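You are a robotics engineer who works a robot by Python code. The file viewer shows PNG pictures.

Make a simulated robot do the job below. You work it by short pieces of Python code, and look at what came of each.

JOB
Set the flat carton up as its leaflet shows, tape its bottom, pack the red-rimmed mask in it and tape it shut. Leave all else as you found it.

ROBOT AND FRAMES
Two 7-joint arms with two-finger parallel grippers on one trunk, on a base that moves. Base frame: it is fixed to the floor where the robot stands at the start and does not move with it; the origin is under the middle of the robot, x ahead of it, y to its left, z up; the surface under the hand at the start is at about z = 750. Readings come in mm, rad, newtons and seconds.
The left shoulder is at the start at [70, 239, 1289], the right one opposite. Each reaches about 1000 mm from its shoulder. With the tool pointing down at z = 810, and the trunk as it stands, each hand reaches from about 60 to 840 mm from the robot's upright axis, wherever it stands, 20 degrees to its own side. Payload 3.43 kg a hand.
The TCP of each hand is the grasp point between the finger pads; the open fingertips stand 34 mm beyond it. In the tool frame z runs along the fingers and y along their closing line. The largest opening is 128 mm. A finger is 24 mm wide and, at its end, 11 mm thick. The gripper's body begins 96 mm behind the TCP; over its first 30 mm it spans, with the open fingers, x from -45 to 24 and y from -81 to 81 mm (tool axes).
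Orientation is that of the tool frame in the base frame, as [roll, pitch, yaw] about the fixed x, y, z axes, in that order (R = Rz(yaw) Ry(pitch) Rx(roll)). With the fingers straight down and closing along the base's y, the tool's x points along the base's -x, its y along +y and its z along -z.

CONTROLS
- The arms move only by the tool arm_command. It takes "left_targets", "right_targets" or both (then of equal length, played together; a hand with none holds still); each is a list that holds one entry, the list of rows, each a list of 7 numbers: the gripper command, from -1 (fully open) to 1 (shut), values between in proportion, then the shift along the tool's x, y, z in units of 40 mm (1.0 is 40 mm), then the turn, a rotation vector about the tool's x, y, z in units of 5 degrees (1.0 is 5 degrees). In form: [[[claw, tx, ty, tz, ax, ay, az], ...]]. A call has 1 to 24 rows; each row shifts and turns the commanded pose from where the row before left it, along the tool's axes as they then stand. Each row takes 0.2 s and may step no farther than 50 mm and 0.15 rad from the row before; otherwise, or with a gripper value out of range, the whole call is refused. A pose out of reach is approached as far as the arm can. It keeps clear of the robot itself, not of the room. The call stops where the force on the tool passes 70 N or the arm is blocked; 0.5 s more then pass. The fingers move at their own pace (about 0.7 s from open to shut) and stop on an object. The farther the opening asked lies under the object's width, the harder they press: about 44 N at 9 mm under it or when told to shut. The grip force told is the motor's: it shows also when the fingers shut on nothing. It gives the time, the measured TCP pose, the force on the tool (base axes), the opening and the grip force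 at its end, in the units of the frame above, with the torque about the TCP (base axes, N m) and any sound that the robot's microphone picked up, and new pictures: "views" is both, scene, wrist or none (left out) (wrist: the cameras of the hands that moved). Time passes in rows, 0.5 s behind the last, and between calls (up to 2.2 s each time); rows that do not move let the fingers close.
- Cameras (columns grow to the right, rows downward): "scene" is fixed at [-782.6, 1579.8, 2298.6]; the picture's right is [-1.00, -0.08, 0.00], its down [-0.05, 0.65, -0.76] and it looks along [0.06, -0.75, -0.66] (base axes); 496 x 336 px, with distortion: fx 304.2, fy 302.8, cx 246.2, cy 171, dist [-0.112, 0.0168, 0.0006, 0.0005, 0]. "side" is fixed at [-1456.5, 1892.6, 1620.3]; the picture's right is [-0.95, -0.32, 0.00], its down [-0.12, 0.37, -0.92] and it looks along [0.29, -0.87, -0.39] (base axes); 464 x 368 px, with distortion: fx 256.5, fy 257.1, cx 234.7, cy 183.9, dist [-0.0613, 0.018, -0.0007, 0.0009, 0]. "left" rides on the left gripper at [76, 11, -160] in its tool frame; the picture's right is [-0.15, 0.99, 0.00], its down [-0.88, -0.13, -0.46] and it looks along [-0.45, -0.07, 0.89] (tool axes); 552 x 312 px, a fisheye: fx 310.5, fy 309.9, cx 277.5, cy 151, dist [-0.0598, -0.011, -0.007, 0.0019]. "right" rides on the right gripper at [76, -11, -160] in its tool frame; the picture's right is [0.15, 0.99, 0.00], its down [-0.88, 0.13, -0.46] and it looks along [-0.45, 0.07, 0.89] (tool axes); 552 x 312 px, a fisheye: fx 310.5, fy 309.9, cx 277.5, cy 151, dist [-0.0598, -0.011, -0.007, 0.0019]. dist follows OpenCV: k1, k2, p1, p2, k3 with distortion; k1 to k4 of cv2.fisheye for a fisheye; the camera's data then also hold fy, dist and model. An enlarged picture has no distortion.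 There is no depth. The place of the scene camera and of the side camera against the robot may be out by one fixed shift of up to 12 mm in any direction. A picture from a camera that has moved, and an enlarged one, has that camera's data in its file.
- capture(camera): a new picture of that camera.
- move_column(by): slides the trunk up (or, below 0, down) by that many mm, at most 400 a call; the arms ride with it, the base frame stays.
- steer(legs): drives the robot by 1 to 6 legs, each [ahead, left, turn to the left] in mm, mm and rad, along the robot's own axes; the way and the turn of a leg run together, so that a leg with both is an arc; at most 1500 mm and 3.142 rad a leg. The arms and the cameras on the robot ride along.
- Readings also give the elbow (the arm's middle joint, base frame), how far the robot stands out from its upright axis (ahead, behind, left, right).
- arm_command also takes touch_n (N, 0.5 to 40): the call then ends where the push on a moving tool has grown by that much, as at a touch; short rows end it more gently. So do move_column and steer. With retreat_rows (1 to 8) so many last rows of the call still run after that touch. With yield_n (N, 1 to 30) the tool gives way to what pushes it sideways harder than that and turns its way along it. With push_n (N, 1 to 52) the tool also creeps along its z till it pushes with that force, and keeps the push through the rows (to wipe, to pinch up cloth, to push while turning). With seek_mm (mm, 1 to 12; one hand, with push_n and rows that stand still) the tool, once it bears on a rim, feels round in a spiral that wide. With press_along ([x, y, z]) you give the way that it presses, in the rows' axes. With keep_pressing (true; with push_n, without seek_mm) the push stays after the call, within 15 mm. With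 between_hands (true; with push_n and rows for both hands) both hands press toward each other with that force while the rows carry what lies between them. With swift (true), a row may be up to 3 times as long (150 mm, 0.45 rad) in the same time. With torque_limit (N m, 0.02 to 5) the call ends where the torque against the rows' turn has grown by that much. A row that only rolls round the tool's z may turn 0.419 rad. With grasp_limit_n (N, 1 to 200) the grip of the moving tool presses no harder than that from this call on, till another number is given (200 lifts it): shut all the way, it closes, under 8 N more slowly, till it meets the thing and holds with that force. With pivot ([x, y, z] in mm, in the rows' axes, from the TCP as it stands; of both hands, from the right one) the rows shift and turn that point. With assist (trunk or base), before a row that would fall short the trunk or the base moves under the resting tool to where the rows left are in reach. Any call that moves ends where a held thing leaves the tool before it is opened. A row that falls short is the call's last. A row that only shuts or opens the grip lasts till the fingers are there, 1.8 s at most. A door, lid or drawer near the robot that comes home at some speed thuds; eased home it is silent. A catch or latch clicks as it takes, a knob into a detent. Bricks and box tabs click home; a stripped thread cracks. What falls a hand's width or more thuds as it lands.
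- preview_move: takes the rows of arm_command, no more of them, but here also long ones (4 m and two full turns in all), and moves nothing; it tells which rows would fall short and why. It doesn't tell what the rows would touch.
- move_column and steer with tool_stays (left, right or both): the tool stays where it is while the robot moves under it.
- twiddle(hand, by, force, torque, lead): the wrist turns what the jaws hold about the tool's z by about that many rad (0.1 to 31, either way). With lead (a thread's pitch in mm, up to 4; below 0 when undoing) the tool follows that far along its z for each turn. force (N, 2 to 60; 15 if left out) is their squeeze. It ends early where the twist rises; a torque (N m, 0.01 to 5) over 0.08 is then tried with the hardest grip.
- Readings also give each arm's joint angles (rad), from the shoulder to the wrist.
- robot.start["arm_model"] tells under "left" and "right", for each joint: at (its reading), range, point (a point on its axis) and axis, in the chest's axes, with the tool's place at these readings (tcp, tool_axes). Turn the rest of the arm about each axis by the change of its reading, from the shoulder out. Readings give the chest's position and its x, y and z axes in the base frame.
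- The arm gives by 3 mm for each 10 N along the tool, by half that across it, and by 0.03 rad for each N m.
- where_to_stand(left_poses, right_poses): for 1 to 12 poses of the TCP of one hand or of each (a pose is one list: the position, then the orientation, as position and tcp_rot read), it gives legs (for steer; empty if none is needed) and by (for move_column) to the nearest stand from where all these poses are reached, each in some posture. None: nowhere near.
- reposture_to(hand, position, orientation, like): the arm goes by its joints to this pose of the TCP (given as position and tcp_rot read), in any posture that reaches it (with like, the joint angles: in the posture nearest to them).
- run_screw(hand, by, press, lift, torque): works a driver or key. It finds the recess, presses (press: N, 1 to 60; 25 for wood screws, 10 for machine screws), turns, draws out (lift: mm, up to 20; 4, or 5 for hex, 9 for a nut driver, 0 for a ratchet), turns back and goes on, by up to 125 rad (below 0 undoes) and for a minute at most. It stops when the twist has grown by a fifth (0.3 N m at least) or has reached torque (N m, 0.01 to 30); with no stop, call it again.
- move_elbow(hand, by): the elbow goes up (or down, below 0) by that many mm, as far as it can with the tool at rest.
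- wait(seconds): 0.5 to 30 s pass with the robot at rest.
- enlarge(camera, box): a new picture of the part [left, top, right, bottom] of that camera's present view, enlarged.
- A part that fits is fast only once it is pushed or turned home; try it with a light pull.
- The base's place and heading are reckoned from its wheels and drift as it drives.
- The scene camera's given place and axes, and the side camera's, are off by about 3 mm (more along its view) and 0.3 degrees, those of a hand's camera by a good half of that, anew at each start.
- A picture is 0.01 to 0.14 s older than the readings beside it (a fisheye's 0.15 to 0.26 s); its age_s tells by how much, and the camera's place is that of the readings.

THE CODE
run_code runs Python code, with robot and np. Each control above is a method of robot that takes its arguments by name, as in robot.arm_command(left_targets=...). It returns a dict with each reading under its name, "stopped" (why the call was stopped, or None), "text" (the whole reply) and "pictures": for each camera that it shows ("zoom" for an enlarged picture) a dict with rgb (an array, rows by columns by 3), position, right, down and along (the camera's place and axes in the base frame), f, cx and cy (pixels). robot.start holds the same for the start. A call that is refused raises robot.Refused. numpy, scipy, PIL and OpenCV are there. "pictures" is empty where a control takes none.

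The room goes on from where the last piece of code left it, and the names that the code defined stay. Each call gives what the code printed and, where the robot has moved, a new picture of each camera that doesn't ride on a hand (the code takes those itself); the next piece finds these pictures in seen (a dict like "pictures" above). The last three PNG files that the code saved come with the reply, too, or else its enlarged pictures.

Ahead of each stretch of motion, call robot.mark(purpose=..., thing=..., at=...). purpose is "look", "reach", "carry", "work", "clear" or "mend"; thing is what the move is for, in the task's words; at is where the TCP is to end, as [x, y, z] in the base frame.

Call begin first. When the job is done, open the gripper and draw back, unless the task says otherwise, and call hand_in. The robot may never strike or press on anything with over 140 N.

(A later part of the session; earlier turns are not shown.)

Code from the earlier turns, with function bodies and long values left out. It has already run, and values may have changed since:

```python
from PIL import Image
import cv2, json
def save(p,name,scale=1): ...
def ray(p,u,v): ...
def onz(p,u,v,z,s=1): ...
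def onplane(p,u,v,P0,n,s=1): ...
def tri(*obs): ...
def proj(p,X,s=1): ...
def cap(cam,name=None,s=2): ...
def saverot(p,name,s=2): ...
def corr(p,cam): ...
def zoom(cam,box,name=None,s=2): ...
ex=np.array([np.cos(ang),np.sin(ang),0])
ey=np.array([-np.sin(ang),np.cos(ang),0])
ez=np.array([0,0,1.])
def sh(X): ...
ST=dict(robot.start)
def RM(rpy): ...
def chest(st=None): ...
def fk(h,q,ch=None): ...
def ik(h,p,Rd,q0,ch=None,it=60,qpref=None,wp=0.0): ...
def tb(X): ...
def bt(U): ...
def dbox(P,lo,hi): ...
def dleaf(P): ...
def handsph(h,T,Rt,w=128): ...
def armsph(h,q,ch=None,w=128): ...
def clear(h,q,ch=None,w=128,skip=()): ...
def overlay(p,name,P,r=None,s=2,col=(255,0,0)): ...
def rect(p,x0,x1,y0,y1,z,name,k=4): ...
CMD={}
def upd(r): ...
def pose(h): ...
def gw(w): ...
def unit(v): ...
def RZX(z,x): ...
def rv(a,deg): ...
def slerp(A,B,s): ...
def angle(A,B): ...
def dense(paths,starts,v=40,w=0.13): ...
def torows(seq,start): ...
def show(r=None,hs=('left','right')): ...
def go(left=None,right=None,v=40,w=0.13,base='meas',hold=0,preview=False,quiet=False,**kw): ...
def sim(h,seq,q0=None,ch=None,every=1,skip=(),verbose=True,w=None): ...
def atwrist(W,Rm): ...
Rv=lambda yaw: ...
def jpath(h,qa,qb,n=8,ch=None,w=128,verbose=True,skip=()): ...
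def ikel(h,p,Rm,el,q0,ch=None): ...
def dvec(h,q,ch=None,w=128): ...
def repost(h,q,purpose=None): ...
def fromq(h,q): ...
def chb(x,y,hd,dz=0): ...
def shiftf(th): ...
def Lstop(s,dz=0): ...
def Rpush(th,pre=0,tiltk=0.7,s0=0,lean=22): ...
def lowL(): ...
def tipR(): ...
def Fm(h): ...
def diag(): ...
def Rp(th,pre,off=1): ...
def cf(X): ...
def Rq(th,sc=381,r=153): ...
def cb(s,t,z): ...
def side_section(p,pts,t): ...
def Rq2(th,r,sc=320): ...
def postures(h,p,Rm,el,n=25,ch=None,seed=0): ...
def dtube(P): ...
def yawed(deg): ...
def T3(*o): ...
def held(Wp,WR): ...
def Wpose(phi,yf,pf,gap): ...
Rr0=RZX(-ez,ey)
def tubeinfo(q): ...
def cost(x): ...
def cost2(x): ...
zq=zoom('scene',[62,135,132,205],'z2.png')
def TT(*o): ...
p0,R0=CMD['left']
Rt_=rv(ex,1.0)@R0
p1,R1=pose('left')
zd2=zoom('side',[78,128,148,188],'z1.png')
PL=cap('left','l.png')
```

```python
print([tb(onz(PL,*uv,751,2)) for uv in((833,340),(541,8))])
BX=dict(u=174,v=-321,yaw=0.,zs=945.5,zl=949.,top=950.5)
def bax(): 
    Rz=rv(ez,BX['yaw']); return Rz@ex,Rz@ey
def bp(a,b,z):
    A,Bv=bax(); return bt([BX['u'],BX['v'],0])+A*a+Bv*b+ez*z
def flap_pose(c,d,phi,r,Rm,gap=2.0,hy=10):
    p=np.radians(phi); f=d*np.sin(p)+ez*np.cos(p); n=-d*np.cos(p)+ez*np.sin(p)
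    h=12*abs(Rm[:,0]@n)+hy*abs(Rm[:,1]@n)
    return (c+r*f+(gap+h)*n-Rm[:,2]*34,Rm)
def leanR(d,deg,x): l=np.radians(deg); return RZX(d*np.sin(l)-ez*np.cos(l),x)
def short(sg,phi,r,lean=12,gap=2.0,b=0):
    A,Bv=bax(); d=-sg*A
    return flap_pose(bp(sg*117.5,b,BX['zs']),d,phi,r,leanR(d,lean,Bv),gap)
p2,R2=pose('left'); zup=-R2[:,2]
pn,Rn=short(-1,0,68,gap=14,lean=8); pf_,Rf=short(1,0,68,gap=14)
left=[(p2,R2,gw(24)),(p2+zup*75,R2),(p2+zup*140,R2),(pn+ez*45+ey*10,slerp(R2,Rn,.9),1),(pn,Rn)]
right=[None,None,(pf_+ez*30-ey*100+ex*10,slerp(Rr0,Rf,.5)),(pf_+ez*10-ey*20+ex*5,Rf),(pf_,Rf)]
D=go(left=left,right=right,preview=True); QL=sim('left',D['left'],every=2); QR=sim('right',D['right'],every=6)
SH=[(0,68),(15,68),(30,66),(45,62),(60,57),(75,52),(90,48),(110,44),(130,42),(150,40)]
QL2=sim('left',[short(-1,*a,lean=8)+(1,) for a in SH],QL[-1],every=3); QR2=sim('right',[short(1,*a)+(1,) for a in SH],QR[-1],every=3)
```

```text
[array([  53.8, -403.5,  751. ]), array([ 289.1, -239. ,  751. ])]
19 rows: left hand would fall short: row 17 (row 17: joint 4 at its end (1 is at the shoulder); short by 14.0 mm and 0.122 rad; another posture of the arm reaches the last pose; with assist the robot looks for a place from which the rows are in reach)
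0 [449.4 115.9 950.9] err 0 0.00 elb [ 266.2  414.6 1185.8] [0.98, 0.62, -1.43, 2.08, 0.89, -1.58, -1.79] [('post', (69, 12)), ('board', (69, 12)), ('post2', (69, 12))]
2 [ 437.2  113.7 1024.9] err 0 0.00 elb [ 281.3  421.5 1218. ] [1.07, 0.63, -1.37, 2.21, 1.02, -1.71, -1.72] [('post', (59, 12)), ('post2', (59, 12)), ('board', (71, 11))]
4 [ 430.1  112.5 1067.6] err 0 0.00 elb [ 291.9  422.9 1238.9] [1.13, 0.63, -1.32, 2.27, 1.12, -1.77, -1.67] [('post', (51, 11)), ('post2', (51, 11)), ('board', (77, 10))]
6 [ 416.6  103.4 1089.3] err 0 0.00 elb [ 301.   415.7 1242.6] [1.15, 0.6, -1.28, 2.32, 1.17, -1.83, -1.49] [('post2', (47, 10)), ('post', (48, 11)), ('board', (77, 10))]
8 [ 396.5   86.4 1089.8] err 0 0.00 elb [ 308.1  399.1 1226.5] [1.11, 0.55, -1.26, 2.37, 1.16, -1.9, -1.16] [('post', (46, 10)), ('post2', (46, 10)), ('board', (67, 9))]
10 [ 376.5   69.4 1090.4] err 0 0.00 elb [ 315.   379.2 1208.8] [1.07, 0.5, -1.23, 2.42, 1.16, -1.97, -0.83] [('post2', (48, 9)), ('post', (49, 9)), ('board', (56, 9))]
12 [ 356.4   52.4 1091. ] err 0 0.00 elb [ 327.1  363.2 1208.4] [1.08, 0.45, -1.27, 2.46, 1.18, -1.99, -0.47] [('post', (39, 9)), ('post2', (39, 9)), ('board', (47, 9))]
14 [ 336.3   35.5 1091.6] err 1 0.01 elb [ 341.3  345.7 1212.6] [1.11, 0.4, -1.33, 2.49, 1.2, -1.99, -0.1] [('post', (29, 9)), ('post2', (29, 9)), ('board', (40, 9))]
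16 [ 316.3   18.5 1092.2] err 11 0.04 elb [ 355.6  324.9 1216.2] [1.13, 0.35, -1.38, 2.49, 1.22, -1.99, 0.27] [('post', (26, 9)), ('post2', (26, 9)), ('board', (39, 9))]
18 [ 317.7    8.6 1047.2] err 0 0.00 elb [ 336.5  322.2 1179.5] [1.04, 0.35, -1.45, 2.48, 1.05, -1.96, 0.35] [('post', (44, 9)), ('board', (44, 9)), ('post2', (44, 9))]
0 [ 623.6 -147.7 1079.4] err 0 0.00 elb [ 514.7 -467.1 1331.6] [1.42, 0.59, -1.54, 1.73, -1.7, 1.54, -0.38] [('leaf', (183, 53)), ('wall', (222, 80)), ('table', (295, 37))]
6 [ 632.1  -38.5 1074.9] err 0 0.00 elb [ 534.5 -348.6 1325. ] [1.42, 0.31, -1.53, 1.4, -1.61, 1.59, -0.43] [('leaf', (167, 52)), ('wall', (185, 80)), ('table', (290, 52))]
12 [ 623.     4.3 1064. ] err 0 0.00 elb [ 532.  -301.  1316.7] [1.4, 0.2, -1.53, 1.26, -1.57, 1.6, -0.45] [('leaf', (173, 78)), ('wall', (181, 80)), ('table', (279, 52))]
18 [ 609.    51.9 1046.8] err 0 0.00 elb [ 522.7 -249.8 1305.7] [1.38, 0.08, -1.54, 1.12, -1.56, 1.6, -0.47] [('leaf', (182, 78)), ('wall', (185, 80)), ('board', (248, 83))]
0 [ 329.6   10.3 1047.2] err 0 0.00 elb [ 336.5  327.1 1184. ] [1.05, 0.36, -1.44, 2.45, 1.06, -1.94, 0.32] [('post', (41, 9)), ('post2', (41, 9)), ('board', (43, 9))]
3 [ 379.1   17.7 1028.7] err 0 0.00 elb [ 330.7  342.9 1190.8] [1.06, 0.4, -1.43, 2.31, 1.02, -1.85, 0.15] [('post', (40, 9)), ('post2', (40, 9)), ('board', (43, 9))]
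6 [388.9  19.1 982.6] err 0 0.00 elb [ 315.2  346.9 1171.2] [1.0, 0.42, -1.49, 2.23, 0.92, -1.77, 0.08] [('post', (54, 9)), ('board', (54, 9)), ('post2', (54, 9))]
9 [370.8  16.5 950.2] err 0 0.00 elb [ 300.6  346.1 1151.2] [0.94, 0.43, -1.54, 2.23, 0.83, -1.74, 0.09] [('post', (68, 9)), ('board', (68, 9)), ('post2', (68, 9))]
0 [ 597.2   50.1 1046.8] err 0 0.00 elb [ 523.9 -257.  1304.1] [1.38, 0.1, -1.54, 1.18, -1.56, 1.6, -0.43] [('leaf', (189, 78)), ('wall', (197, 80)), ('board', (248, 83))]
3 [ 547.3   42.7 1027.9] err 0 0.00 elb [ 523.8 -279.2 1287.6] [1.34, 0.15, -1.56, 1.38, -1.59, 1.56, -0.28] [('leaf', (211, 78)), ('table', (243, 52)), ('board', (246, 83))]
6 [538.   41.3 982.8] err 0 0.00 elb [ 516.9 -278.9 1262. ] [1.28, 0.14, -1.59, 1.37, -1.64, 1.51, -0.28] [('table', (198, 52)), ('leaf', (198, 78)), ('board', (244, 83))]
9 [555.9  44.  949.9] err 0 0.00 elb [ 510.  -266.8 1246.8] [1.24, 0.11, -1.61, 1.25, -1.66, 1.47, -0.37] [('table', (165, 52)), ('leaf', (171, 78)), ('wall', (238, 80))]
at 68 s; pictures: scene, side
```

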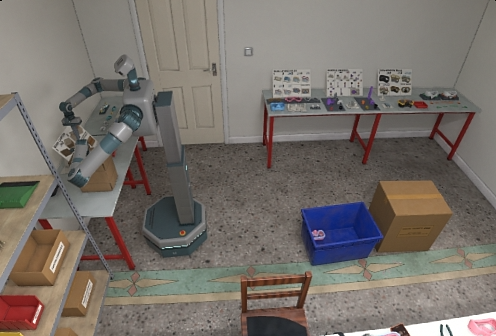

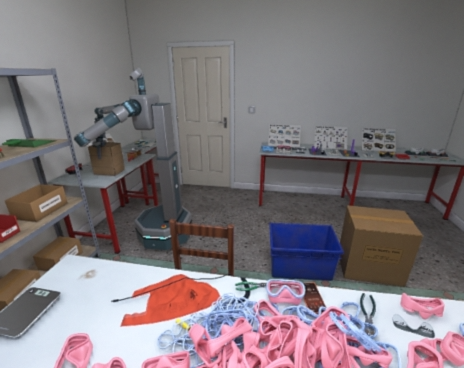

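```python
BX.update(u=172,v=-322)
pf_,Rf=short(1,0,68,gap=14); pn,Rn=short(-1,0,68,gap=14,lean=10)
left=[(p2,R2,gw(24)),(p2+zup*75,R2),(p2+zup*138,R2),(pf_+ez*42+ey*15-ex*10,slerp(R2,Rf,.85),1),(pf_,Rf)]
right=[None,None,(bt([170,-530,1085]),slerp(Rr0,Rn,.3)),(pn+ez*15-ey*100-ex*5,Rn),(pn,Rn)]
D=go(left=left,right=right,preview=True); QL=sim('left',D['left'],every=2); QR=sim('right',D['right'],every=4)
QL2=sim('left',[short(1,*a)+(1,) for a in SH],QL[-1],every=3); QR2=sim('right',[short(-1,*a,lean=10)+(1,) for a in SH],QR[-1],every=3)
def dboxb(P,zt=1035):
    A,Bv=bax(); U=np.stack([(P-bp(0,0,0))@A,(P-bp(0,0,0))@Bv,P[:,2]],1); return dbox(U,[-119,-87,750],[119,87,zt])
print([round((dboxb(handsph('right',p,Rm,0)[0])-handsph('right',p,Rm,0)[1]).min()) for p,Rm,g in D['right']])
print([round((dboxb(handsph('left',p,Rm,(1-g)*64)[0])-handsph('left',p,Rm,0)[1]).min()) for p,Rm,g in D['left']])
```

```text
21 rows: right hand would fall short: row 18 (row 18: joint 4 at its end (1 is at the shoulder); short by 17.0 mm and 0.017 rad; another posture of the arm reaches the last pose; with assist the robot looks for a place from which the rows are in reach)
0 [449.4 115.9 950.9] err 0 0.00 elb [ 266.2  414.6 1185.8] [0.98, 0.62, -1.43, 2.08, 0.89, -1.58, -1.79] [('post', (69, 12)), ('board', (69, 12)), ('post2', (69, 12))]
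2 [ 437.2  113.7 1024.9] err 0 0.00 elb [ 281.3  421.5 1218. ] [1.07, 0.63, -1.37, 2.21, 1.02, -1.71, -1.72] [('post', (59, 12)), ('post2', (59, 12)), ('board', (71, 11))]
4 [ 432.1  112.8 1055.9] err 0 0.00 elb [ 288.9  422.7 1233. ] [1.12, 0.63, -1.33, 2.25, 1.09, -1.76, -1.69] [('post', (54, 11)), ('post2', (54, 11)), ('board', (75, 10))]
6 [ 426.9  111.9 1087. ] err 0 0.00 elb [ 297.   422.9 1249.1] [1.16, 0.62, -1.3, 2.29, 1.17, -1.8, -1.65] [('post', (48, 11)), ('post2', (48, 11)), ('board', (81, 10))]
8 [ 457.5  103.2 1087.3] err 0 0.00 elb [ 318.5  398.4 1246.3] [1.17, 0.55, -1.27, 2.15, 1.2, -1.85, -1.47] [('post', (28, 10)), ('post2', (28, 10)), ('board', (65, 10))]
10 [ 488.1   94.5 1087.6] err 0 0.00 elb [ 337.2  373.9 1244.5] [1.18, 0.47, -1.25, 2.0, 1.23, -1.89, -1.31] [('post', (15, 10)), ('post2', (15, 10)), ('board', (55, 10))]
12 [ 518.7   85.8 1088. ] err 0 0.00 elb [ 353.9  349.1 1244.1] [1.18, 0.4, -1.22, 1.84, 1.25, -1.92, -1.15] [('post', (16, 10)), ('post2', (16, 10)), ('board', (47, 9))]
14 [ 549.2   77.  1088.3] err 0 0.00 elb [ 369.1  323.7 1245.3] [1.19, 0.34, -1.19, 1.67, 1.27, -1.93, -1.0] [('post', (16, 9)), ('post2', (16, 9)), ('board', (47, 9))]
16 [ 579.8   68.3 1088.6] err 0 0.00 elb [ 383.2  297.4 1248.7] [1.21, 0.27, -1.16, 1.49, 1.28, -1.94, -0.86] [('post', (27, 9)), ('post2', (27, 9)), ('board', (58, 9))]
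18 [ 599.1   59.5 1074.8] err 0 0.00 elb [ 390.1  276.5 1244.3] [1.2, 0.21, -1.15, 1.35, 1.27, -1.92, -0.74] [('post', (43, 9)), ('post2', (43, 9)), ('board', (67, 9))]
20 [ 607.2   50.6 1046.8] err 0 0.00 elb [ 390.1  261.7 1230.8] [1.17, 0.18, -1.14, 1.26, 1.25, -1.89, -0.64] [('post', (56, 9)), ('post2', (56, 9)), ('board', (72, 9))]
0 [ 623.6 -147.7 1079.4] err 0 0.00 elb [ 514.7 -467.1 1331.6] [1.42, 0.59, -1.54, 1.73, -1.7, 1.54, -0.38] [('leaf', (183, 53)), ('wall', (222, 80)), ('table', (295, 37))]
4 [ 556.3 -162.5 1082.2] err 0 0.00 elb [ 503.2 -497.8 1330.3] [1.41, 0.67, -1.55, 1.99, -1.74, 1.54, -0.19] [('leaf', (243, 53)), ('wall', (293, 80)), ('table', (298, 37))]
8 [ 459.1 -161.9 1080.8] err 0 0.00 elb [ 501.8 -497.2 1319.9] [1.39, 0.67, -1.58, 2.3, -1.83, 1.59, 0.12] [('table', (296, 37)), ('leaf', (324, 53)), ('wall', (395, 80))]
12 [ 399.3 -131.  1072.4] err 0 0.00 elb [ 516.9 -440.5 1299.7] [1.35, 0.53, -1.61, 2.43, -1.92, 1.66, 0.38] [('table', (288, 37)), ('leaf', (366, 53)), ('wall', (383, 9))]
16 [ 339.5 -100.2 1064.1] err 5 0.02 elb [ 523.1 -360.2 1272.9] [1.3, 0.33, -1.66, 2.49, -2.0, 1.77, 0.64] [('table', (278, 37)), ('leaf', (355, 9)), ('wall', (365, 9))]
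20 [ 314.8    7.1 1047. ] err 0 0.00 elb [ 507.5 -242.5 1253.6] [1.26, 0.06, -1.68, 2.27, -2.02, 1.79, 0.69] [('table', (262, 36)), ('post', (318, 83)), ('post2', (318, 83))]
0 [ 595.3   48.8 1046.8] err 0 0.00 elb [ 385.7  268.  1225.5] [1.15, 0.2, -1.14, 1.32, 1.25, -1.9, -0.6] [('post', (52, 9)), ('post2', (52, 9)), ('board', (66, 9))]
3 [ 545.5   41.4 1027.9] err 0 0.00 elb [ 363.8  288.4 1196.9] [1.07, 0.25, -1.14, 1.52, 1.25, -1.9, -0.48] [('post', (45, 9)), ('post2', (45, 9)), ('board', (50, 9))]
6 [536.2  40.  982.8] err 0 0.00 elb [ 350.9  288.3 1174.6] [1.01, 0.26, -1.18, 1.51, 1.2, -1.84, -0.5] [('post', (54, 9)), ('board', (54, 9)), ('post2', (54, 9))]
9 [554.   42.7 949.9] err 0 0.00 elb [ 352.   276.5 1168.1] [1.0, 0.23, -1.2, 1.39, 1.16, -1.78, -0.58] [('post', (62, 9)), ('board', (62, 9)), ('post2', (62, 9))]
0 [ 326.7    8.9 1047. ] err 0 0.00 elb [ 510.2 -249.5 1257.1] [1.27, 0.07, -1.67, 2.25, -2.02, 1.77, 0.65] [('table', (262, 36)), ('post', (311, 83)), ('post2', (311, 83))]
3 [ 376.3   16.3 1028.3] err 0 0.00 elb [ 515.5 -276.2 1258.9] [1.28, 0.14, -1.68, 2.14, -2.05, 1.69, 0.49] [('table', (244, 37)), ('post', (284, 83)), ('post2', (284, 83))]
6 [385.9  17.7 982.7] err 0 0.00 elb [ 508.2 -284.1 1234.6] [1.22, 0.15, -1.74, 2.07, -2.14, 1.63, 0.44] [('table', (198, 36)), ('post', (279, 83)), ('board', (279, 83))]
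9 [367.9  15.  950. ] err 0 0.00 elb [ 498.1 -281.6 1211. ] [1.17, 0.14, -1.79, 2.06, -2.21, 1.61, 0.47] [('table', (165, 36)), ('post', (288, 83)), ('board', (288, 83))]
[102, 102, 102, 104, 106, 109, 111, 101, 91, 81, 71, 61, 51, 41, 31, 21, 13, 17, 14, 12, 11]
[-10, -10, -7, -7, -7, 2, 17, 18, 18, 18, 18, 18, 18, 18, 18, 19, 20, 22, 11, 8, 11]
at 68 s; pictures: scene, side
```

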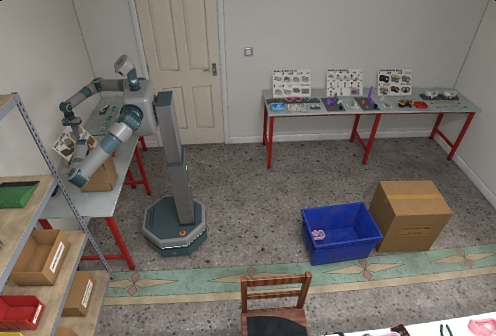

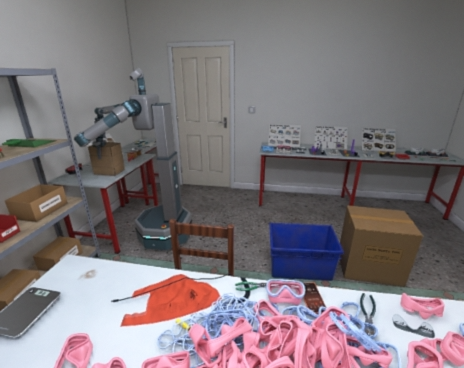

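```python
dB=-ex*65-ey*5; ch=(chest()[0]+dB,chest()[1])
pn,Rn=short(-1,0,68,gap=14,lean=8); pf_,Rf=short(1,0,68,gap=14,lean=8)
Da=dense({'left':[(p2,R2,gw(24)),(p2+zup*138,R2)]},{'left':(p2,R2)})['left']; Qa=sim('left',Da,every=10)
Dl=dense({'left':[(pn+ez*42+ey*10,slerp(R2,Rn,.9),1),(pn,Rn)]},{'left':(p2+zup*138+dB,R2)})['left']; QL=sim('left',Dl,Qa[-1],ch,every=3)
Dr=dense({'right':[(pf_+ez*20-ey*60+ex*10,Rf),(pf_,Rf)]},{'right':(pose('right')[0]+dB,Rr0)})['right']; QR=sim('right',Dr,None,ch,every=3)
QL2=sim('left',[short(-1,*a,lean=8)+(1,) for a in SH],QL[-1],ch,every=3); QR2=sim('right',[short(1,*a,lean=8)+(1,) for a in SH],QR[-1],ch,every=3)
```

```text
0 [449.4 115.9 950.9] err 0 0.00 elb [ 266.2  414.6 1185.8] [0.98, 0.62, -1.43, 2.08, 0.89, -1.58, -1.79] [('post', (69, 12)), ('board', (69, 12)), ('post2', (69, 12))]
4 [ 426.9  111.9 1087. ] err 0 0.00 elb [ 296.9  422.8 1248.9] [1.16, 0.62, -1.29, 2.29, 1.17, -1.8, -1.65] [('post', (48, 11)), ('post2', (48, 11)), ('board', (81, 10))]
0 [ 358.9   90.1 1087.2] err 0 0.00 elb [ 237.1  401.3 1242.3] [1.15, 0.6, -1.28, 2.3, 1.16, -1.83, -1.5] [('post', (112, 10)), ('post2', (112, 10)), ('board', (130, 10))]
3 [ 345.6   68.3 1087.8] err 0 0.00 elb [ 247.4  378.1 1221.2] [1.1, 0.53, -1.24, 2.33, 1.15, -1.91, -1.06] [('post', (109, 10)), ('post2', (109, 10)), ('board', (120, 10))]
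6 [ 332.2   46.4 1088.4] err 0 0.00 elb [ 255.9  352.1 1199.7] [1.05, 0.46, -1.2, 2.35, 1.14, -1.99, -0.62] [('post', (111, 9)), ('post2', (111, 9)), ('board', (114, 9))]
9 [ 318.9   24.5 1089. ] err 0 0.00 elb [ 270.3  334.5 1202.9] [1.07, 0.41, -1.25, 2.37, 1.16, -1.99, -0.15] [('post', (100, 9)), ('post2', (100, 9)), ('board', (104, 9))]
12 [ 315.9    7.3 1047.2] err 0 0.00 elb [ 259.3  321.6 1171.9] [1.0, 0.39, -1.31, 2.33, 1.03, -1.96, 0.11] [('post', (115, 9)), ('board', (115, 9)), ('post2', (115, 9))]
0 [ 572.8 -131.3 1077. ] err 0 0.00 elb [ 460.6 -446.5 1329.4] [1.42, 0.51, -1.54, 1.61, -1.68, 1.55, -0.41] [('leaf', (224, 53)), ('wall', (266, 80)), ('table', (293, 52))]
3 [ 611.   -38.5 1069.6] err 0 0.00 elb [ 470.7 -328.3 1325.7] [1.42, 0.23, -1.53, 1.17, -1.61, 1.58, -0.57] [('leaf', (183, 52)), ('wall', (206, 80)), ('table', (285, 52))]
6 [ 605.    50.2 1047.2] err 0 0.00 elb [ 450.8 -224.7 1315.2] [1.4, -0.01, -1.54, 0.85, -1.61, 1.57, -0.65] [('leaf', (191, 78)), ('wall', (196, 80)), ('board', (250, 83))]
0 [ 327.8    9.1 1047.2] err 0 0.00 elb [ 260.5  323.6 1175.5] [1.0, 0.39, -1.3, 2.3, 1.04, -1.94, 0.08] [('post', (113, 9)), ('board', (113, 9)), ('post2', (113, 9))]
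3 [ 377.3   16.4 1028.7] err 0 0.00 elb [ 260.5  328.6 1180.5] [1.02, 0.41, -1.3, 2.15, 1.0, -1.85, -0.06] [('post', (111, 9)), ('post2', (111, 9)), ('board', (112, 9))]
6 [387.   17.9 982.6] err 0 0.00 elb [ 247.3  329.1 1162. ] [0.96, 0.42, -1.35, 2.07, 0.92, -1.76, -0.12] [('post', (124, 10)), ('board', (124, 10)), ('post2', (124, 10))]
9 [369.   15.2 950.2] err 0 0.00 elb [ 232.3  329.5 1143.6] [0.91, 0.42, -1.4, 2.07, 0.85, -1.73, -0.11] [('post', (138, 10)), ('board', (138, 10)), ('post2', (138, 10))]
0 [ 593.1   48.5 1047.2] err 0 0.00 elb [ 453.8 -236.1 1313.6] [1.4, 0.01, -1.55, 0.93, -1.61, 1.57, -0.59] [('leaf', (198, 78)), ('wall', (208, 80)), ('board', (250, 83))]
3 [ 543.6   41.1 1028.7] err 0 0.00 elb [ 458.5 -269.1 1297.7] [1.36, 0.09, -1.56, 1.18, -1.63, 1.54, -0.42] [('leaf', (222, 78)), ('table', (244, 52)), ('post', (247, 83))]
6 [533.9  39.7 982.6] err 0 0.00 elb [ 452.  -268.9 1271.5] [1.3, 0.09, -1.59, 1.18, -1.67, 1.48, -0.42] [('table', (198, 52)), ('leaf', (208, 78)), ('board', (245, 83))]
9 [551.9  42.4 950.2] err 0 0.00 elb [ 443.5 -251.6 1256.2] [1.27, 0.04, -1.61, 1.03, -1.69, 1.44, -0.51] [('table', (166, 52)), ('leaf', (181, 78)), ('board', (245, 83))]
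at 68 s; pictures: none, as the robot has not moved
```

```python
p2,R2=CMD['left']; zup=-R2[:,2]
robot.mark(purpose='clear',thing='carton',at=(p2+zup*138).tolist())
r=go(left=[(p2,R2,gw(26)),(p2+zup*2,R2),(p2+zup*30,R2),(p2+zup*138,R2)],base='cmd',v=[40,40,30,40])
hd=ST['robot x, y, heading'][2]; lg=rv(ez,-np.degrees(hd))@dB; print(lg)
robot.mark(purpose='reach',thing='carton: short bottom flaps',at=pn.tolist())
r=robot.steer(legs=[[float(lg[0]),float(lg[1]),0.0]]); upd(r); show(r); print(ST['robot x, y, heading'])
zq=zoom('scene',[62,135,132,205],'z2.png'); zd2=zoom('side',[78,128,148,188],'z1.png'); PL=cap('left','l.png')
```

```text
t 70.4 stopped: None {"left joints allow a turn about the tool's z of": [1.571, -4.712]}
  left [ 425.   111.2 1083.6] z [0.17, 0.04, -0.98] x [0.97, 0.14, 0.18] F [0.8, 0.3, -0.2] T [0.03, -0.02, 0.0] w 25.9 0.1 elb [305.3, 429.2, 1272.5] q [1.23, 0.63, -1.4, 2.32, 1.17, -1.75, -1.59]
[-65.2  -1.1   0. ]
t 72.2 stopped: None 
  left [ 363.5   94.7 1082.8] z [0.17, 0.04, -0.98] x [0.98, 0.14, 0.17] F [0.0, 0.0, -1.5] T [-0.01, 0.01, -0.03] w 25.9 0.0 elb [239.6, 410.6, 1268.0] q [1.23, 0.63, -1.4, 2.31, 1.17, -1.75, -1.59]
  right [ 562.9 -161.5 1077.5] z [0.0, -0.0, -1.0] x [-0.14, 0.99, -0.0] F [0.9, 0.3, -0.2] T [-0.01, -0.02, -0.04] w 0.0 34.2 elb [450.5, -480.9, 1333.2] q [1.43, 0.6, -1.54, 1.74, -1.7, 1.54, -0.36]
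[-68.6, -131.7, 0.209]
at 72 s; pictures: scene, side, z2.png, z1.png, l.png
```

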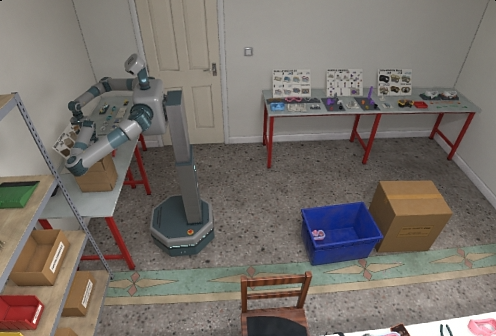

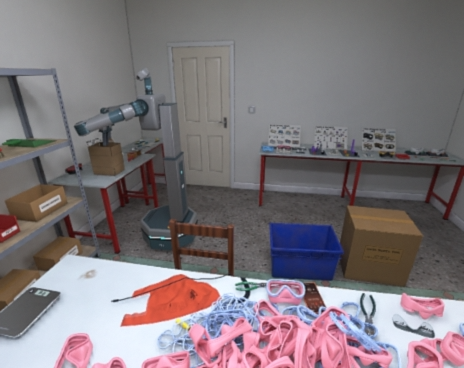

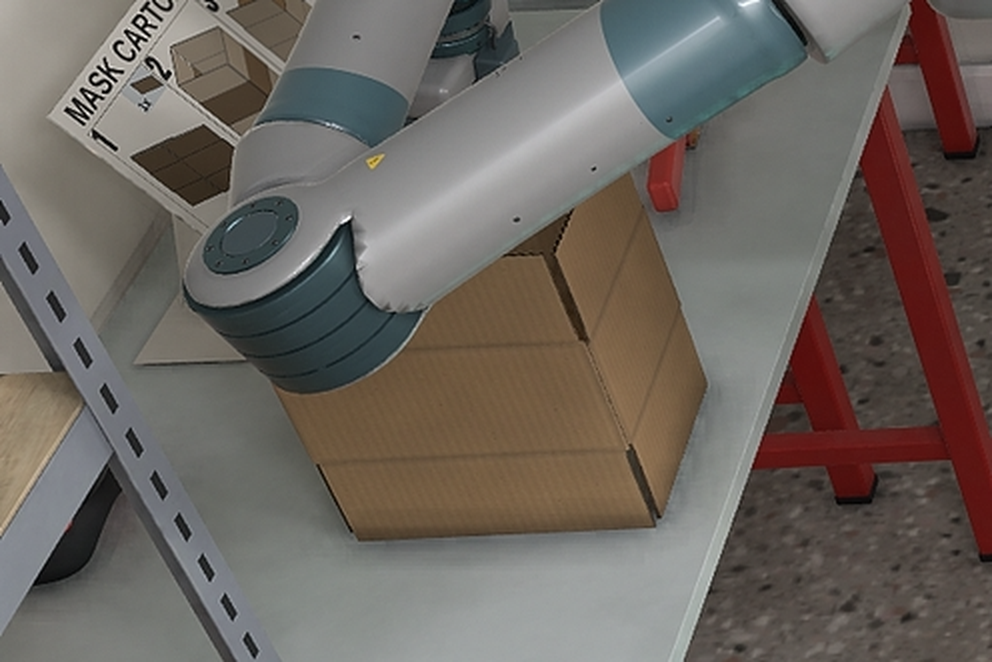

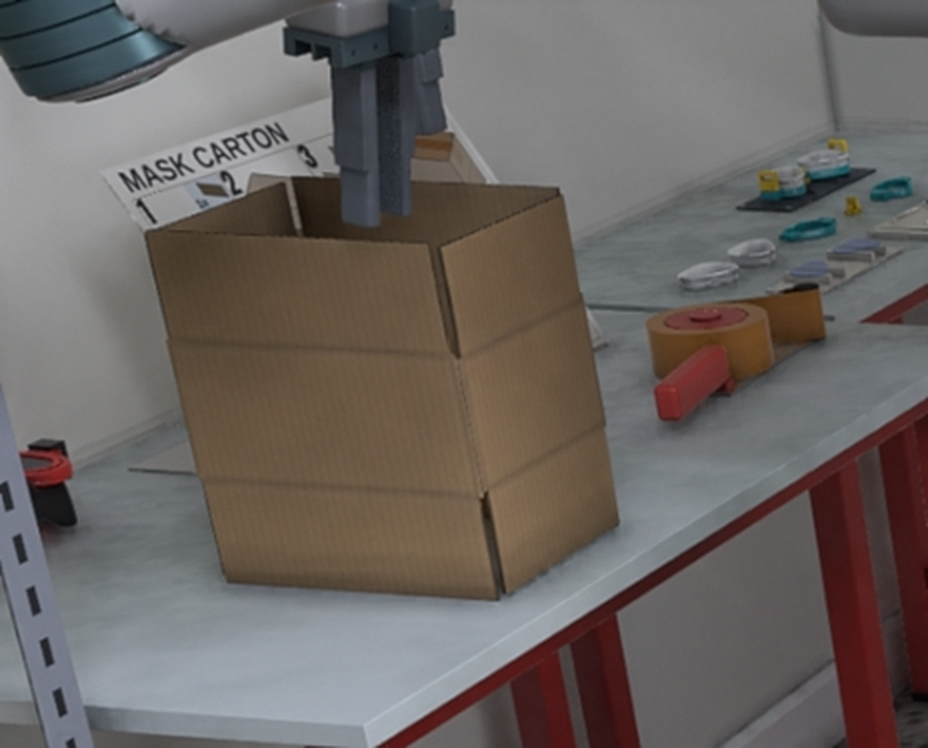

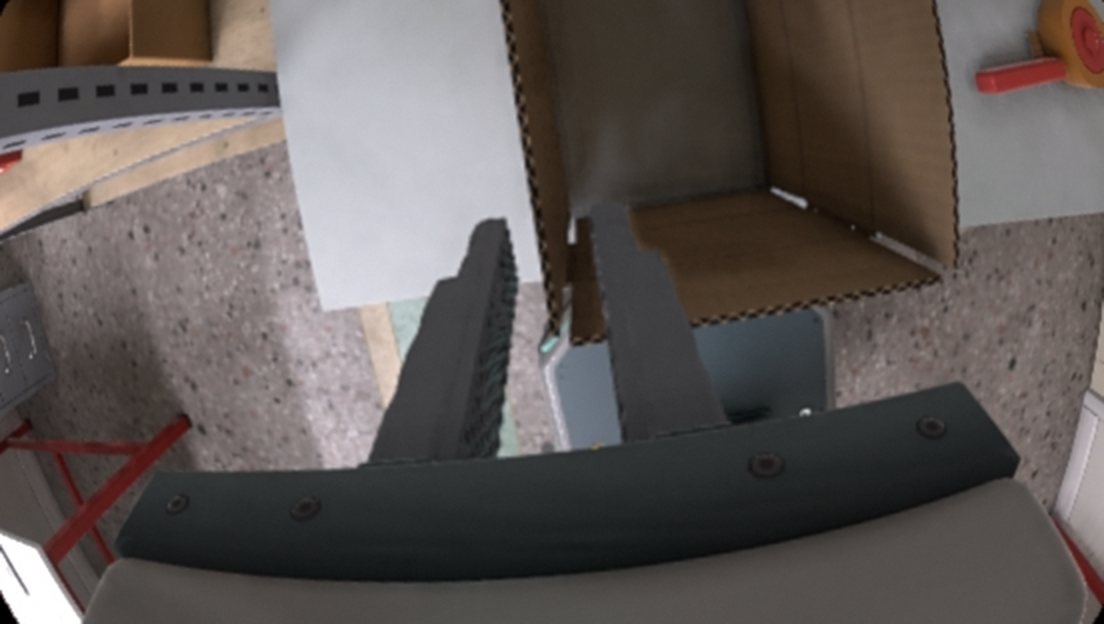

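```python
for n,uv in dict(nearflapL=(572,343),nearflapR=(939,279)).items(): print(n,tb(onz(PL,*uv,1031,2)))
for n,uv in dict(Lflap_near=(553,322),Lflap_far=(506,0),Rflap_near=(953,268),Rflap_far=(936,0)).items(): print(n,tb(onz(PL,*uv,1034.5,2)))
print('NL top',TT((PL,553,322,2),(zd2,430,243,2),(zq,543,254,2)))
print('NR top',TT((PL,939,279,2),(zd2,558,195,2)))
def boxwire(top=(0,0),bot=True,z0=None):
    zl=BX['zl']; zs=BX['zs']; zb=zl-113.5; E=[]
    for sa in(-1,1):
        for sb in(-1,1): E.append((bp(sa*119,sb*86.5,zb),bp(sa*119,sb*86.5,zl)))
    for sb in(-1,1):
        E+=[(bp(-119,sb*86.5,zl),bp(119,sb*86.5,zl)),(bp(-119,sb*86.5,zb),bp(119,sb*86.5,zb))]
        p=np.radians(top[1]); b=sb*(85.5-85.5*np.sin(p)); z=zl+85.5*np.cos(p)
        E+=[(bp(-116,b,z),bp(116,b,z)),(bp(-116,sb*85.5,zl),bp(-116,b,z)),(bp(116,sb*85.5,zl),bp(116,b,z))]
        if bot: E.append((bp(-116,sb*86,750),bp(116,sb*86,750)))
    for sa in(-1,1):
        E+=[(bp(sa*119,-86.5,zs),bp(sa*119,86.5,zs))]
        if top[0] is not None:
            p=np.radians(top[0]); a=sa*(118-85.5*np.sin(p)); z=zs+85.5*np.cos(p)
            E+=[(bp(a,-80,z),bp(a,80,z)),(bp(sa*118,-80,zs),bp(a,-80,z)),(bp(sa*118,80,zs),bp(a,80,z))]
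    return E
def wire(p,name,E,s=2,col=(0,255,255)):
    im=np.array(Image.fromarray(p['rgb']).resize((p['rgb'].shape[1]*s,p['rgb'].shape[0]*s),Image.LANCZOS))
    for a,b in E:
        P=np.linspace(a,b,25); D=(P-p['position'])@p['along']; uv=proj(p,P,s)
        for (u,v),d in zip(uv,D):
            if d>1 and abs(u)<5e3 and abs(v)<5e3: cv2.circle(im,(int(round(u)),int(round(v))),1,col,-1)
    Image.fromarray(im).save(name)
wire(PL,'l.png',boxwire()); wire(zd2,'z1.png',boxwire()); wire(zq,'z2.png',boxwire())
```

```text
nearflapL [  49.8 -241.1 1031. ]
nearflapR [  54.9 -400.6 1031. ]
Lflap_near [  60.3 -235.6 1034.5]
Lflap_far [ 180.1 -237.  1034.5]
Rflap_near [  60.  -406.3 1034.5]
Rflap_far [ 174.  -409.6 1034.5]
NL top (array([  55.5, -237.6, 1032.1]), array([4.5, 2.8, 2.1]))
NR top (array([  54.3, -401.4, 1030.4]), array([0.4, 0.4]))
at 72 s; pictures: l.png, z1.png, z2.png
```

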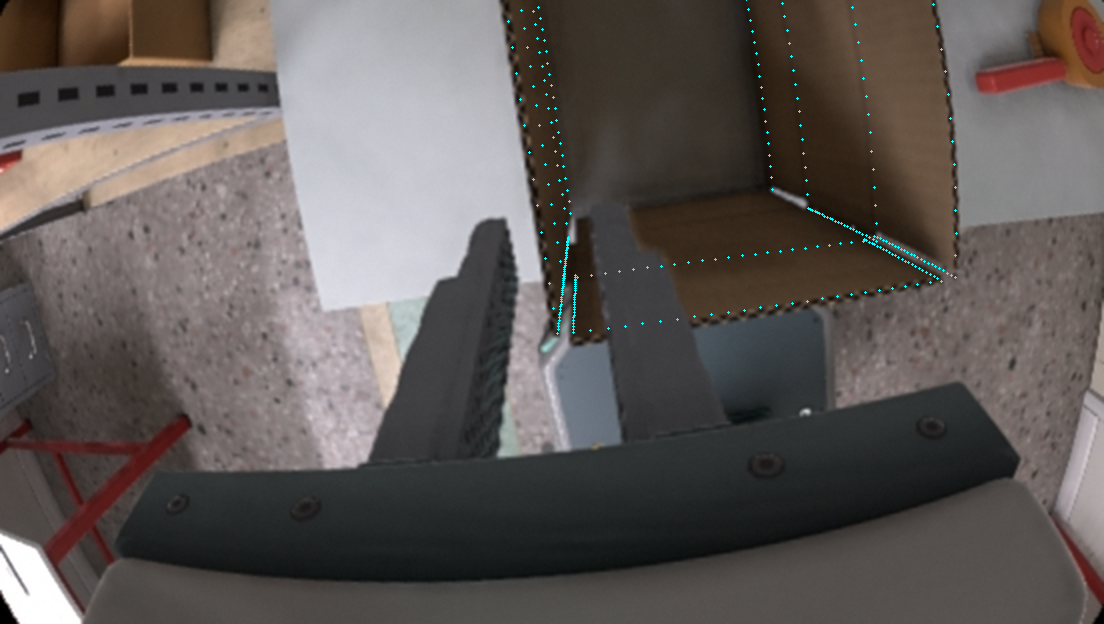

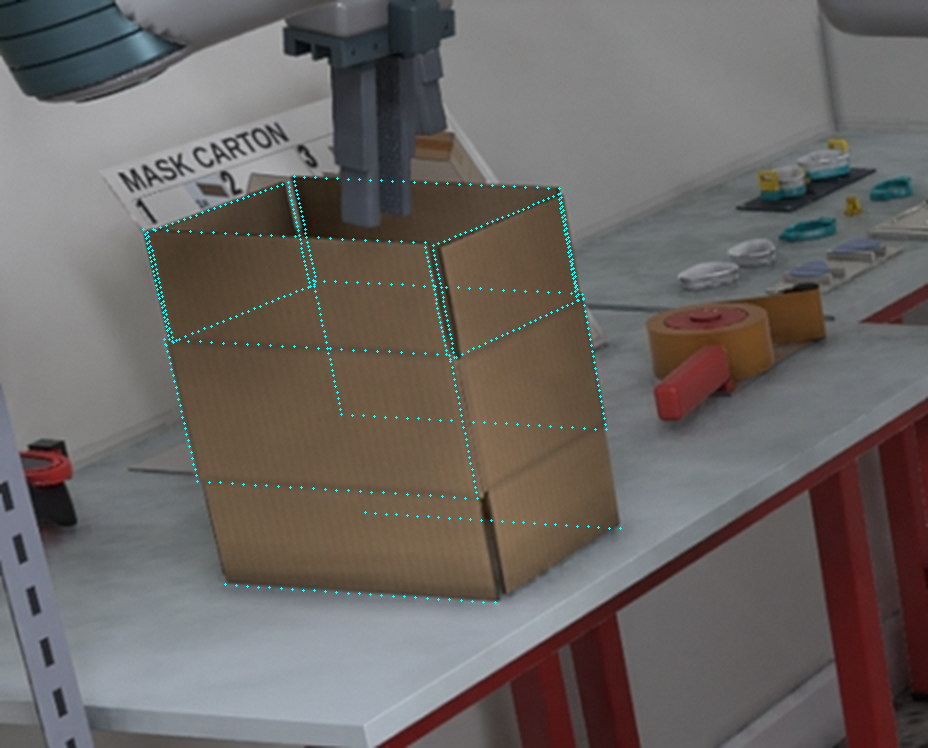

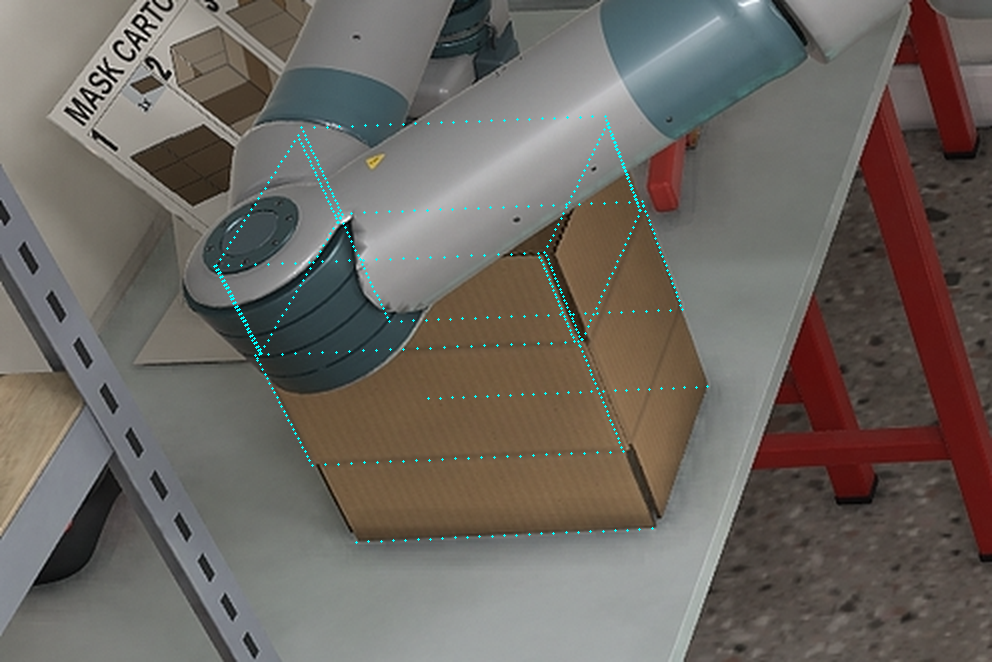

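```python
BX.update(u=171,v=-322)
pn,Rn=short(-1,0,68,gap=14,lean=8); pf_,Rf=short(1,0,68,gap=14,lean=8)
left=[(pn+ez*42+ey*12,slerp(pose('left')[1],Rn,.9),1),(pn,Rn)]
right=[(pf_+ez*25-ey*40+ex*8,Rf),(pf_,Rf)]
go(left=left,right=right,preview=True)
r=go(left=left,right=right,v=[40,25])
print(pn,pf_)
```

```text
13 rows: every row is in reach
t 75.4 stopped: None {"left joints allow a turn about the tool's z of": [3.84, -2.793], "right joints allow a turn about the tool's z of": [3.665, -2.269]}
  left [ 313.9   10.  1048.3] z [0.14, 0.02, -0.99] x [-0.15, 0.99, 0.0] F [-0.1, -0.2, -1.1] T [-0.02, 0.01, -0.02] w 0.0 34.3 elb [299.2, 336.9, 1265.5] q [1.27, 0.41, -1.6, 2.35, 1.13, -1.71, 0.28]
  right [ 601.2   50.2 1047.5] z [-0.13, -0.02, -0.99] x [-0.15, 0.99, -0.0] F [-0.9, 0.1, -0.6] T [-0.04, 0.0, 0.01] w 0.0 34.1 elb [455.2, -238.9, 1316.3] q [1.41, 0.02, -1.54, 0.94, -1.61, 1.57, -0.59]
[ 314.9    7.1 1047.2] [ 604.    50.1 1047.2]
at 75 s; pictures: scene, side
```

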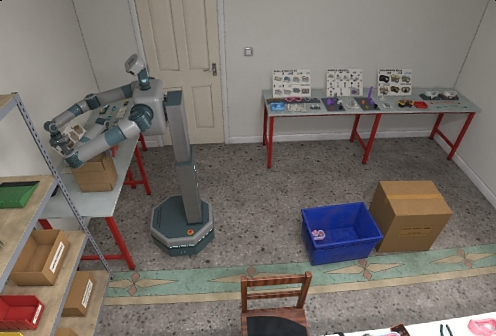

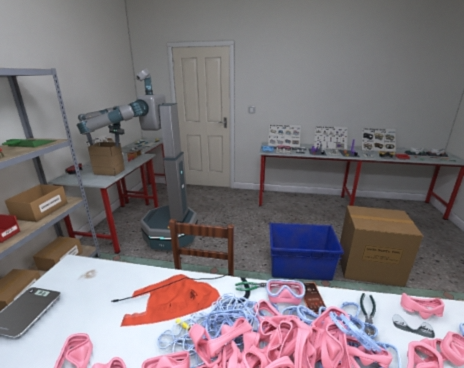

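```python
robot.mark(purpose='work',thing='carton: fold the short bottom flaps in',at=short(-1,150,40,lean=8)[0].tolist())
r=go(left=[short(-1,*a,lean=8) for a in SH[:4]],right=[short(1,*a,lean=8) for a in SH[:4]],v=13,hold=2)
zd2=zoom('side',[78,128,148,188]); wire(zd2,'z1.png',boxwire((45,0))); PL=cap('left','l.png'); PR=cap('right','r.png')
```

```text
t 77.3 stopped: None {'left_mean force': [-4.68, -1.19, 0.27], 'right_mean force': [4.06, 0.78, -0.02], "left joints allow a turn about the tool's z of": [3.316, -3.142], "right joints allow a turn about the tool's z of": [3.316, -2.443]}
  left [ 375.2   15.  1027.9] z [0.13, 0.01, -0.99] x [-0.14, 0.99, -0.01] F [-4.3, -1.7, 1.1] T [-0.06, 0.15, -0.03] w 0.0 34.4 elb [293.2, 343.5, 1262.3] q [1.27, 0.43, -1.59, 2.17, 1.12, -1.61, 0.09]
  right [ 544.6   41.2 1030.2] z [-0.13, -0.01, -0.99] x [-0.15, 0.99, 0.0] F [4.3, 1.6, 0.2] T [0.03, -0.13, -0.01] w 0.0 33.9 elb [462.1, -278.3, 1299.2] q [1.37, 0.11, -1.56, 1.23, -1.64, 1.54, -0.39]
at 77 s; pictures: scene, side, z1.png, l.png, r.png
```

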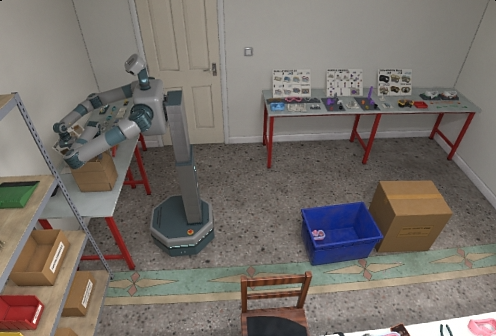

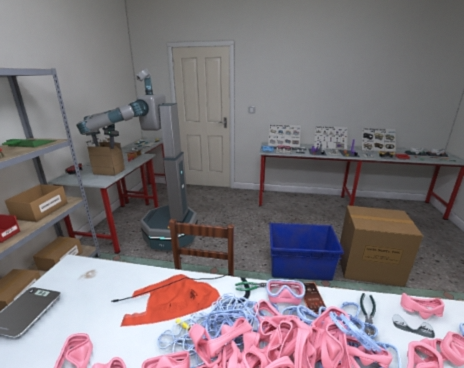

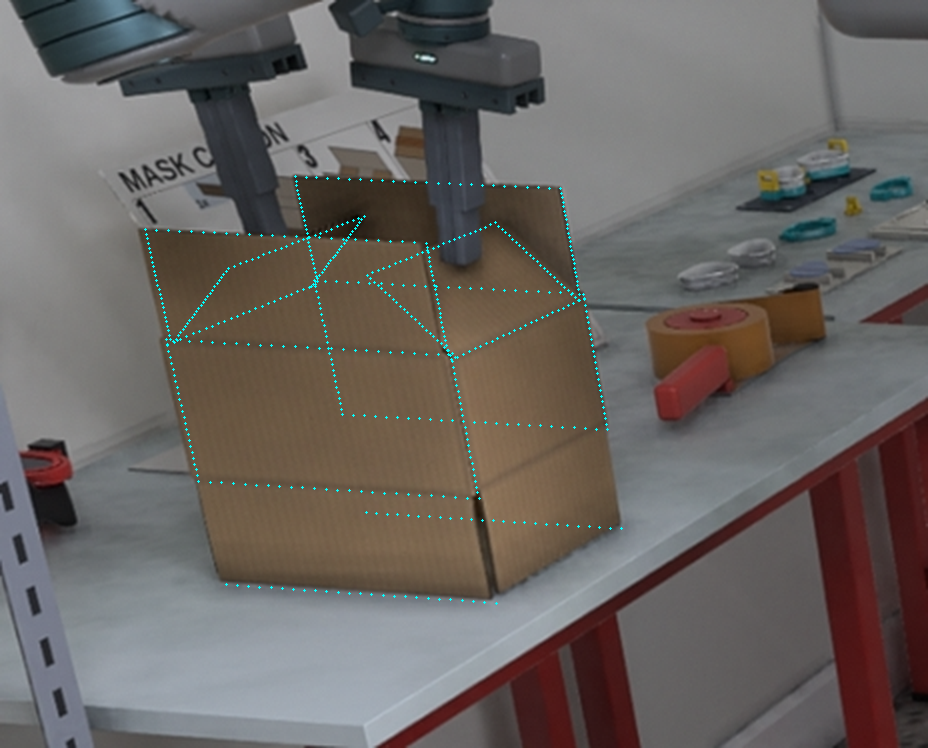

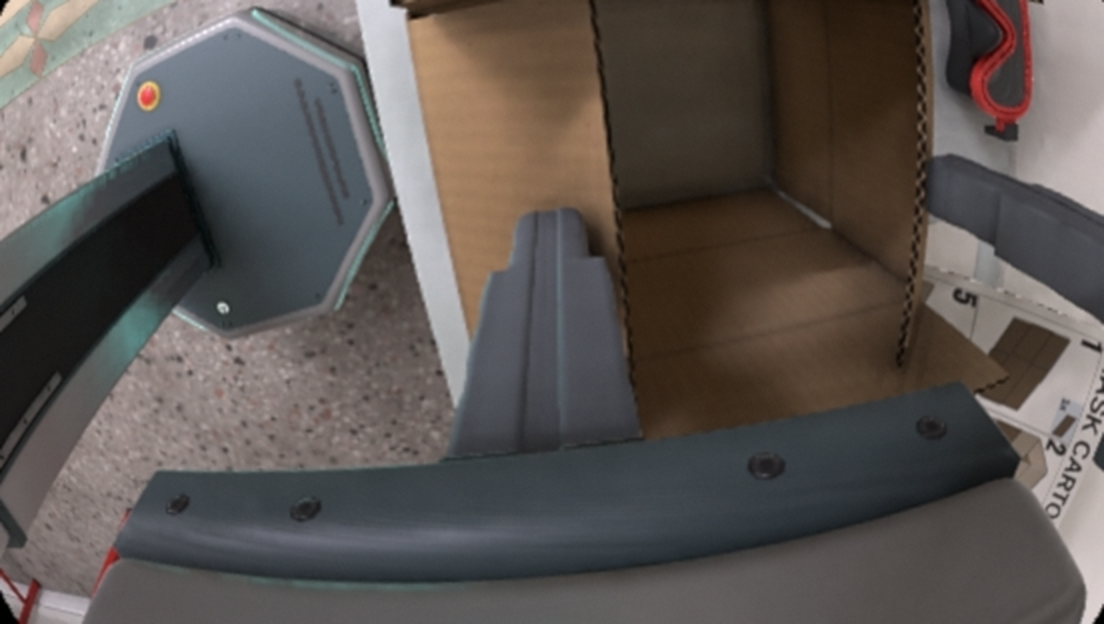

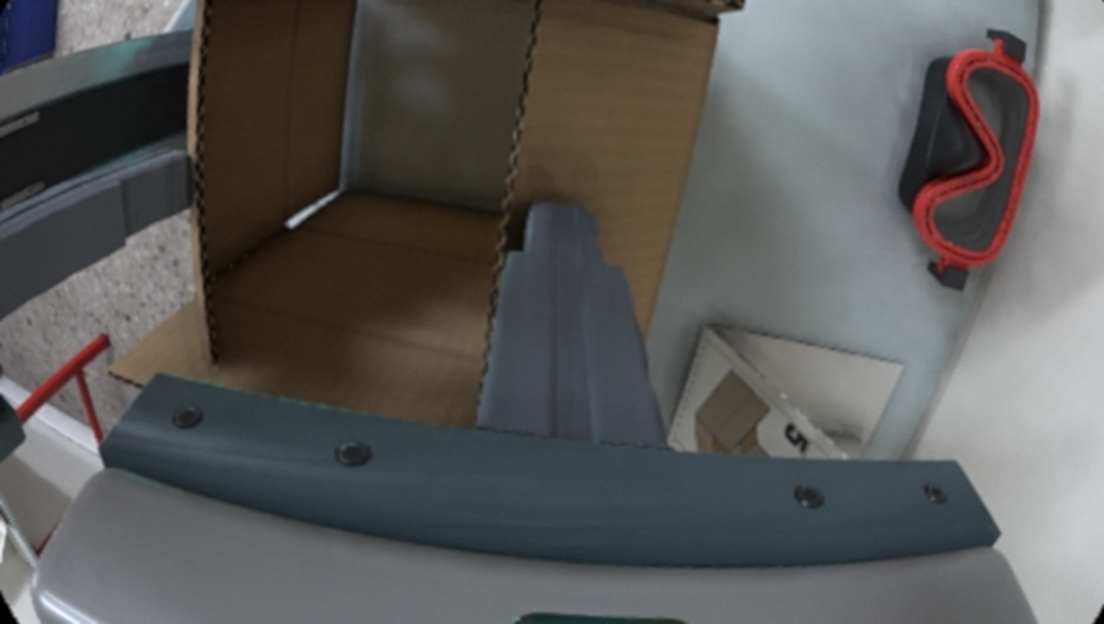

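```python
S2=[(60,58),(75,54),(90,50),(100,47)]
r=go(left=[short(-1,*a,lean=8) for a in S2],right=[short(1,*a,lean=8) for a in S2],v=15,base='cmd')
S3=[(112,45),(124,43),(136,42),(148,41)]
r=go(left=[short(-1,*a,lean=8) for a in S3],right=[short(1,*a,lean=8) for a in S3],v=5,base='cmd',touch_n=6)
zd2=zoom('side',[78,128,148,188]); wire(zd2,'z1.png',boxwire((None,0))); PL=cap('left','l.png'); PR=cap('right','r.png')
```

```text
t 79.0 stopped: None {"left joints allow a turn about the tool's z of": [3.491, -3.316], "right joints allow a turn about the tool's z of": [3.491, -2.443]}
  left [387.8  17.5 977.9] z [0.15, 0.01, -0.99] x [-0.15, 0.99, -0.01] F [4.6, 1.3, 5.1] T [0.07, -0.19, -0.02] w 0.0 33.9 elb [283.0, 341.3, 1237.0] q [1.21, 0.43, -1.65, 2.09, 1.02, -1.54, 0.05]
  right [532.2  40.1 980.2] z [-0.15, -0.02, -0.99] x [-0.15, 0.99, 0.0] F [-4.4, -0.5, 4.7] T [-0.02, 0.17, 0.02] w 0.0 33.9 elb [451.9, -272.5, 1269.4] q [1.3, 0.1, -1.59, 1.21, -1.67, 1.49, -0.4]
t 81.2 stopped: None {"left joints allow a turn about the tool's z of": [3.665, -3.316], "right joints allow a turn about the tool's z of": [3.491, -2.443]}
  left [371.5  14.5 951.9] z [0.15, 0.02, -0.99] x [-0.15, 0.99, -0.01] F [7.2, -0.3, 0.7] T [-0.02, -0.22, 0.0] w 0.0 34.2 elb [275.3, 340.5, 1218.9] q [1.16, 0.43, -1.69, 2.1, 0.94, -1.52, 0.08]
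  right [546.2  42.2 951. ] z [-0.15, -0.01, -0.99] x [-0.15, 0.99, 0.01] F [-6.9, -0.2, 0.0] T [0.01, 0.25, -0.03] w 0.0 33.4 elb [447.1, -260.5, 1254.5] q [1.27, 0.07, -1.6, 1.09, -1.68, 1.45, -0.48]
at 81 s; pictures: scene, side, z1.png, l.png, r.png
```

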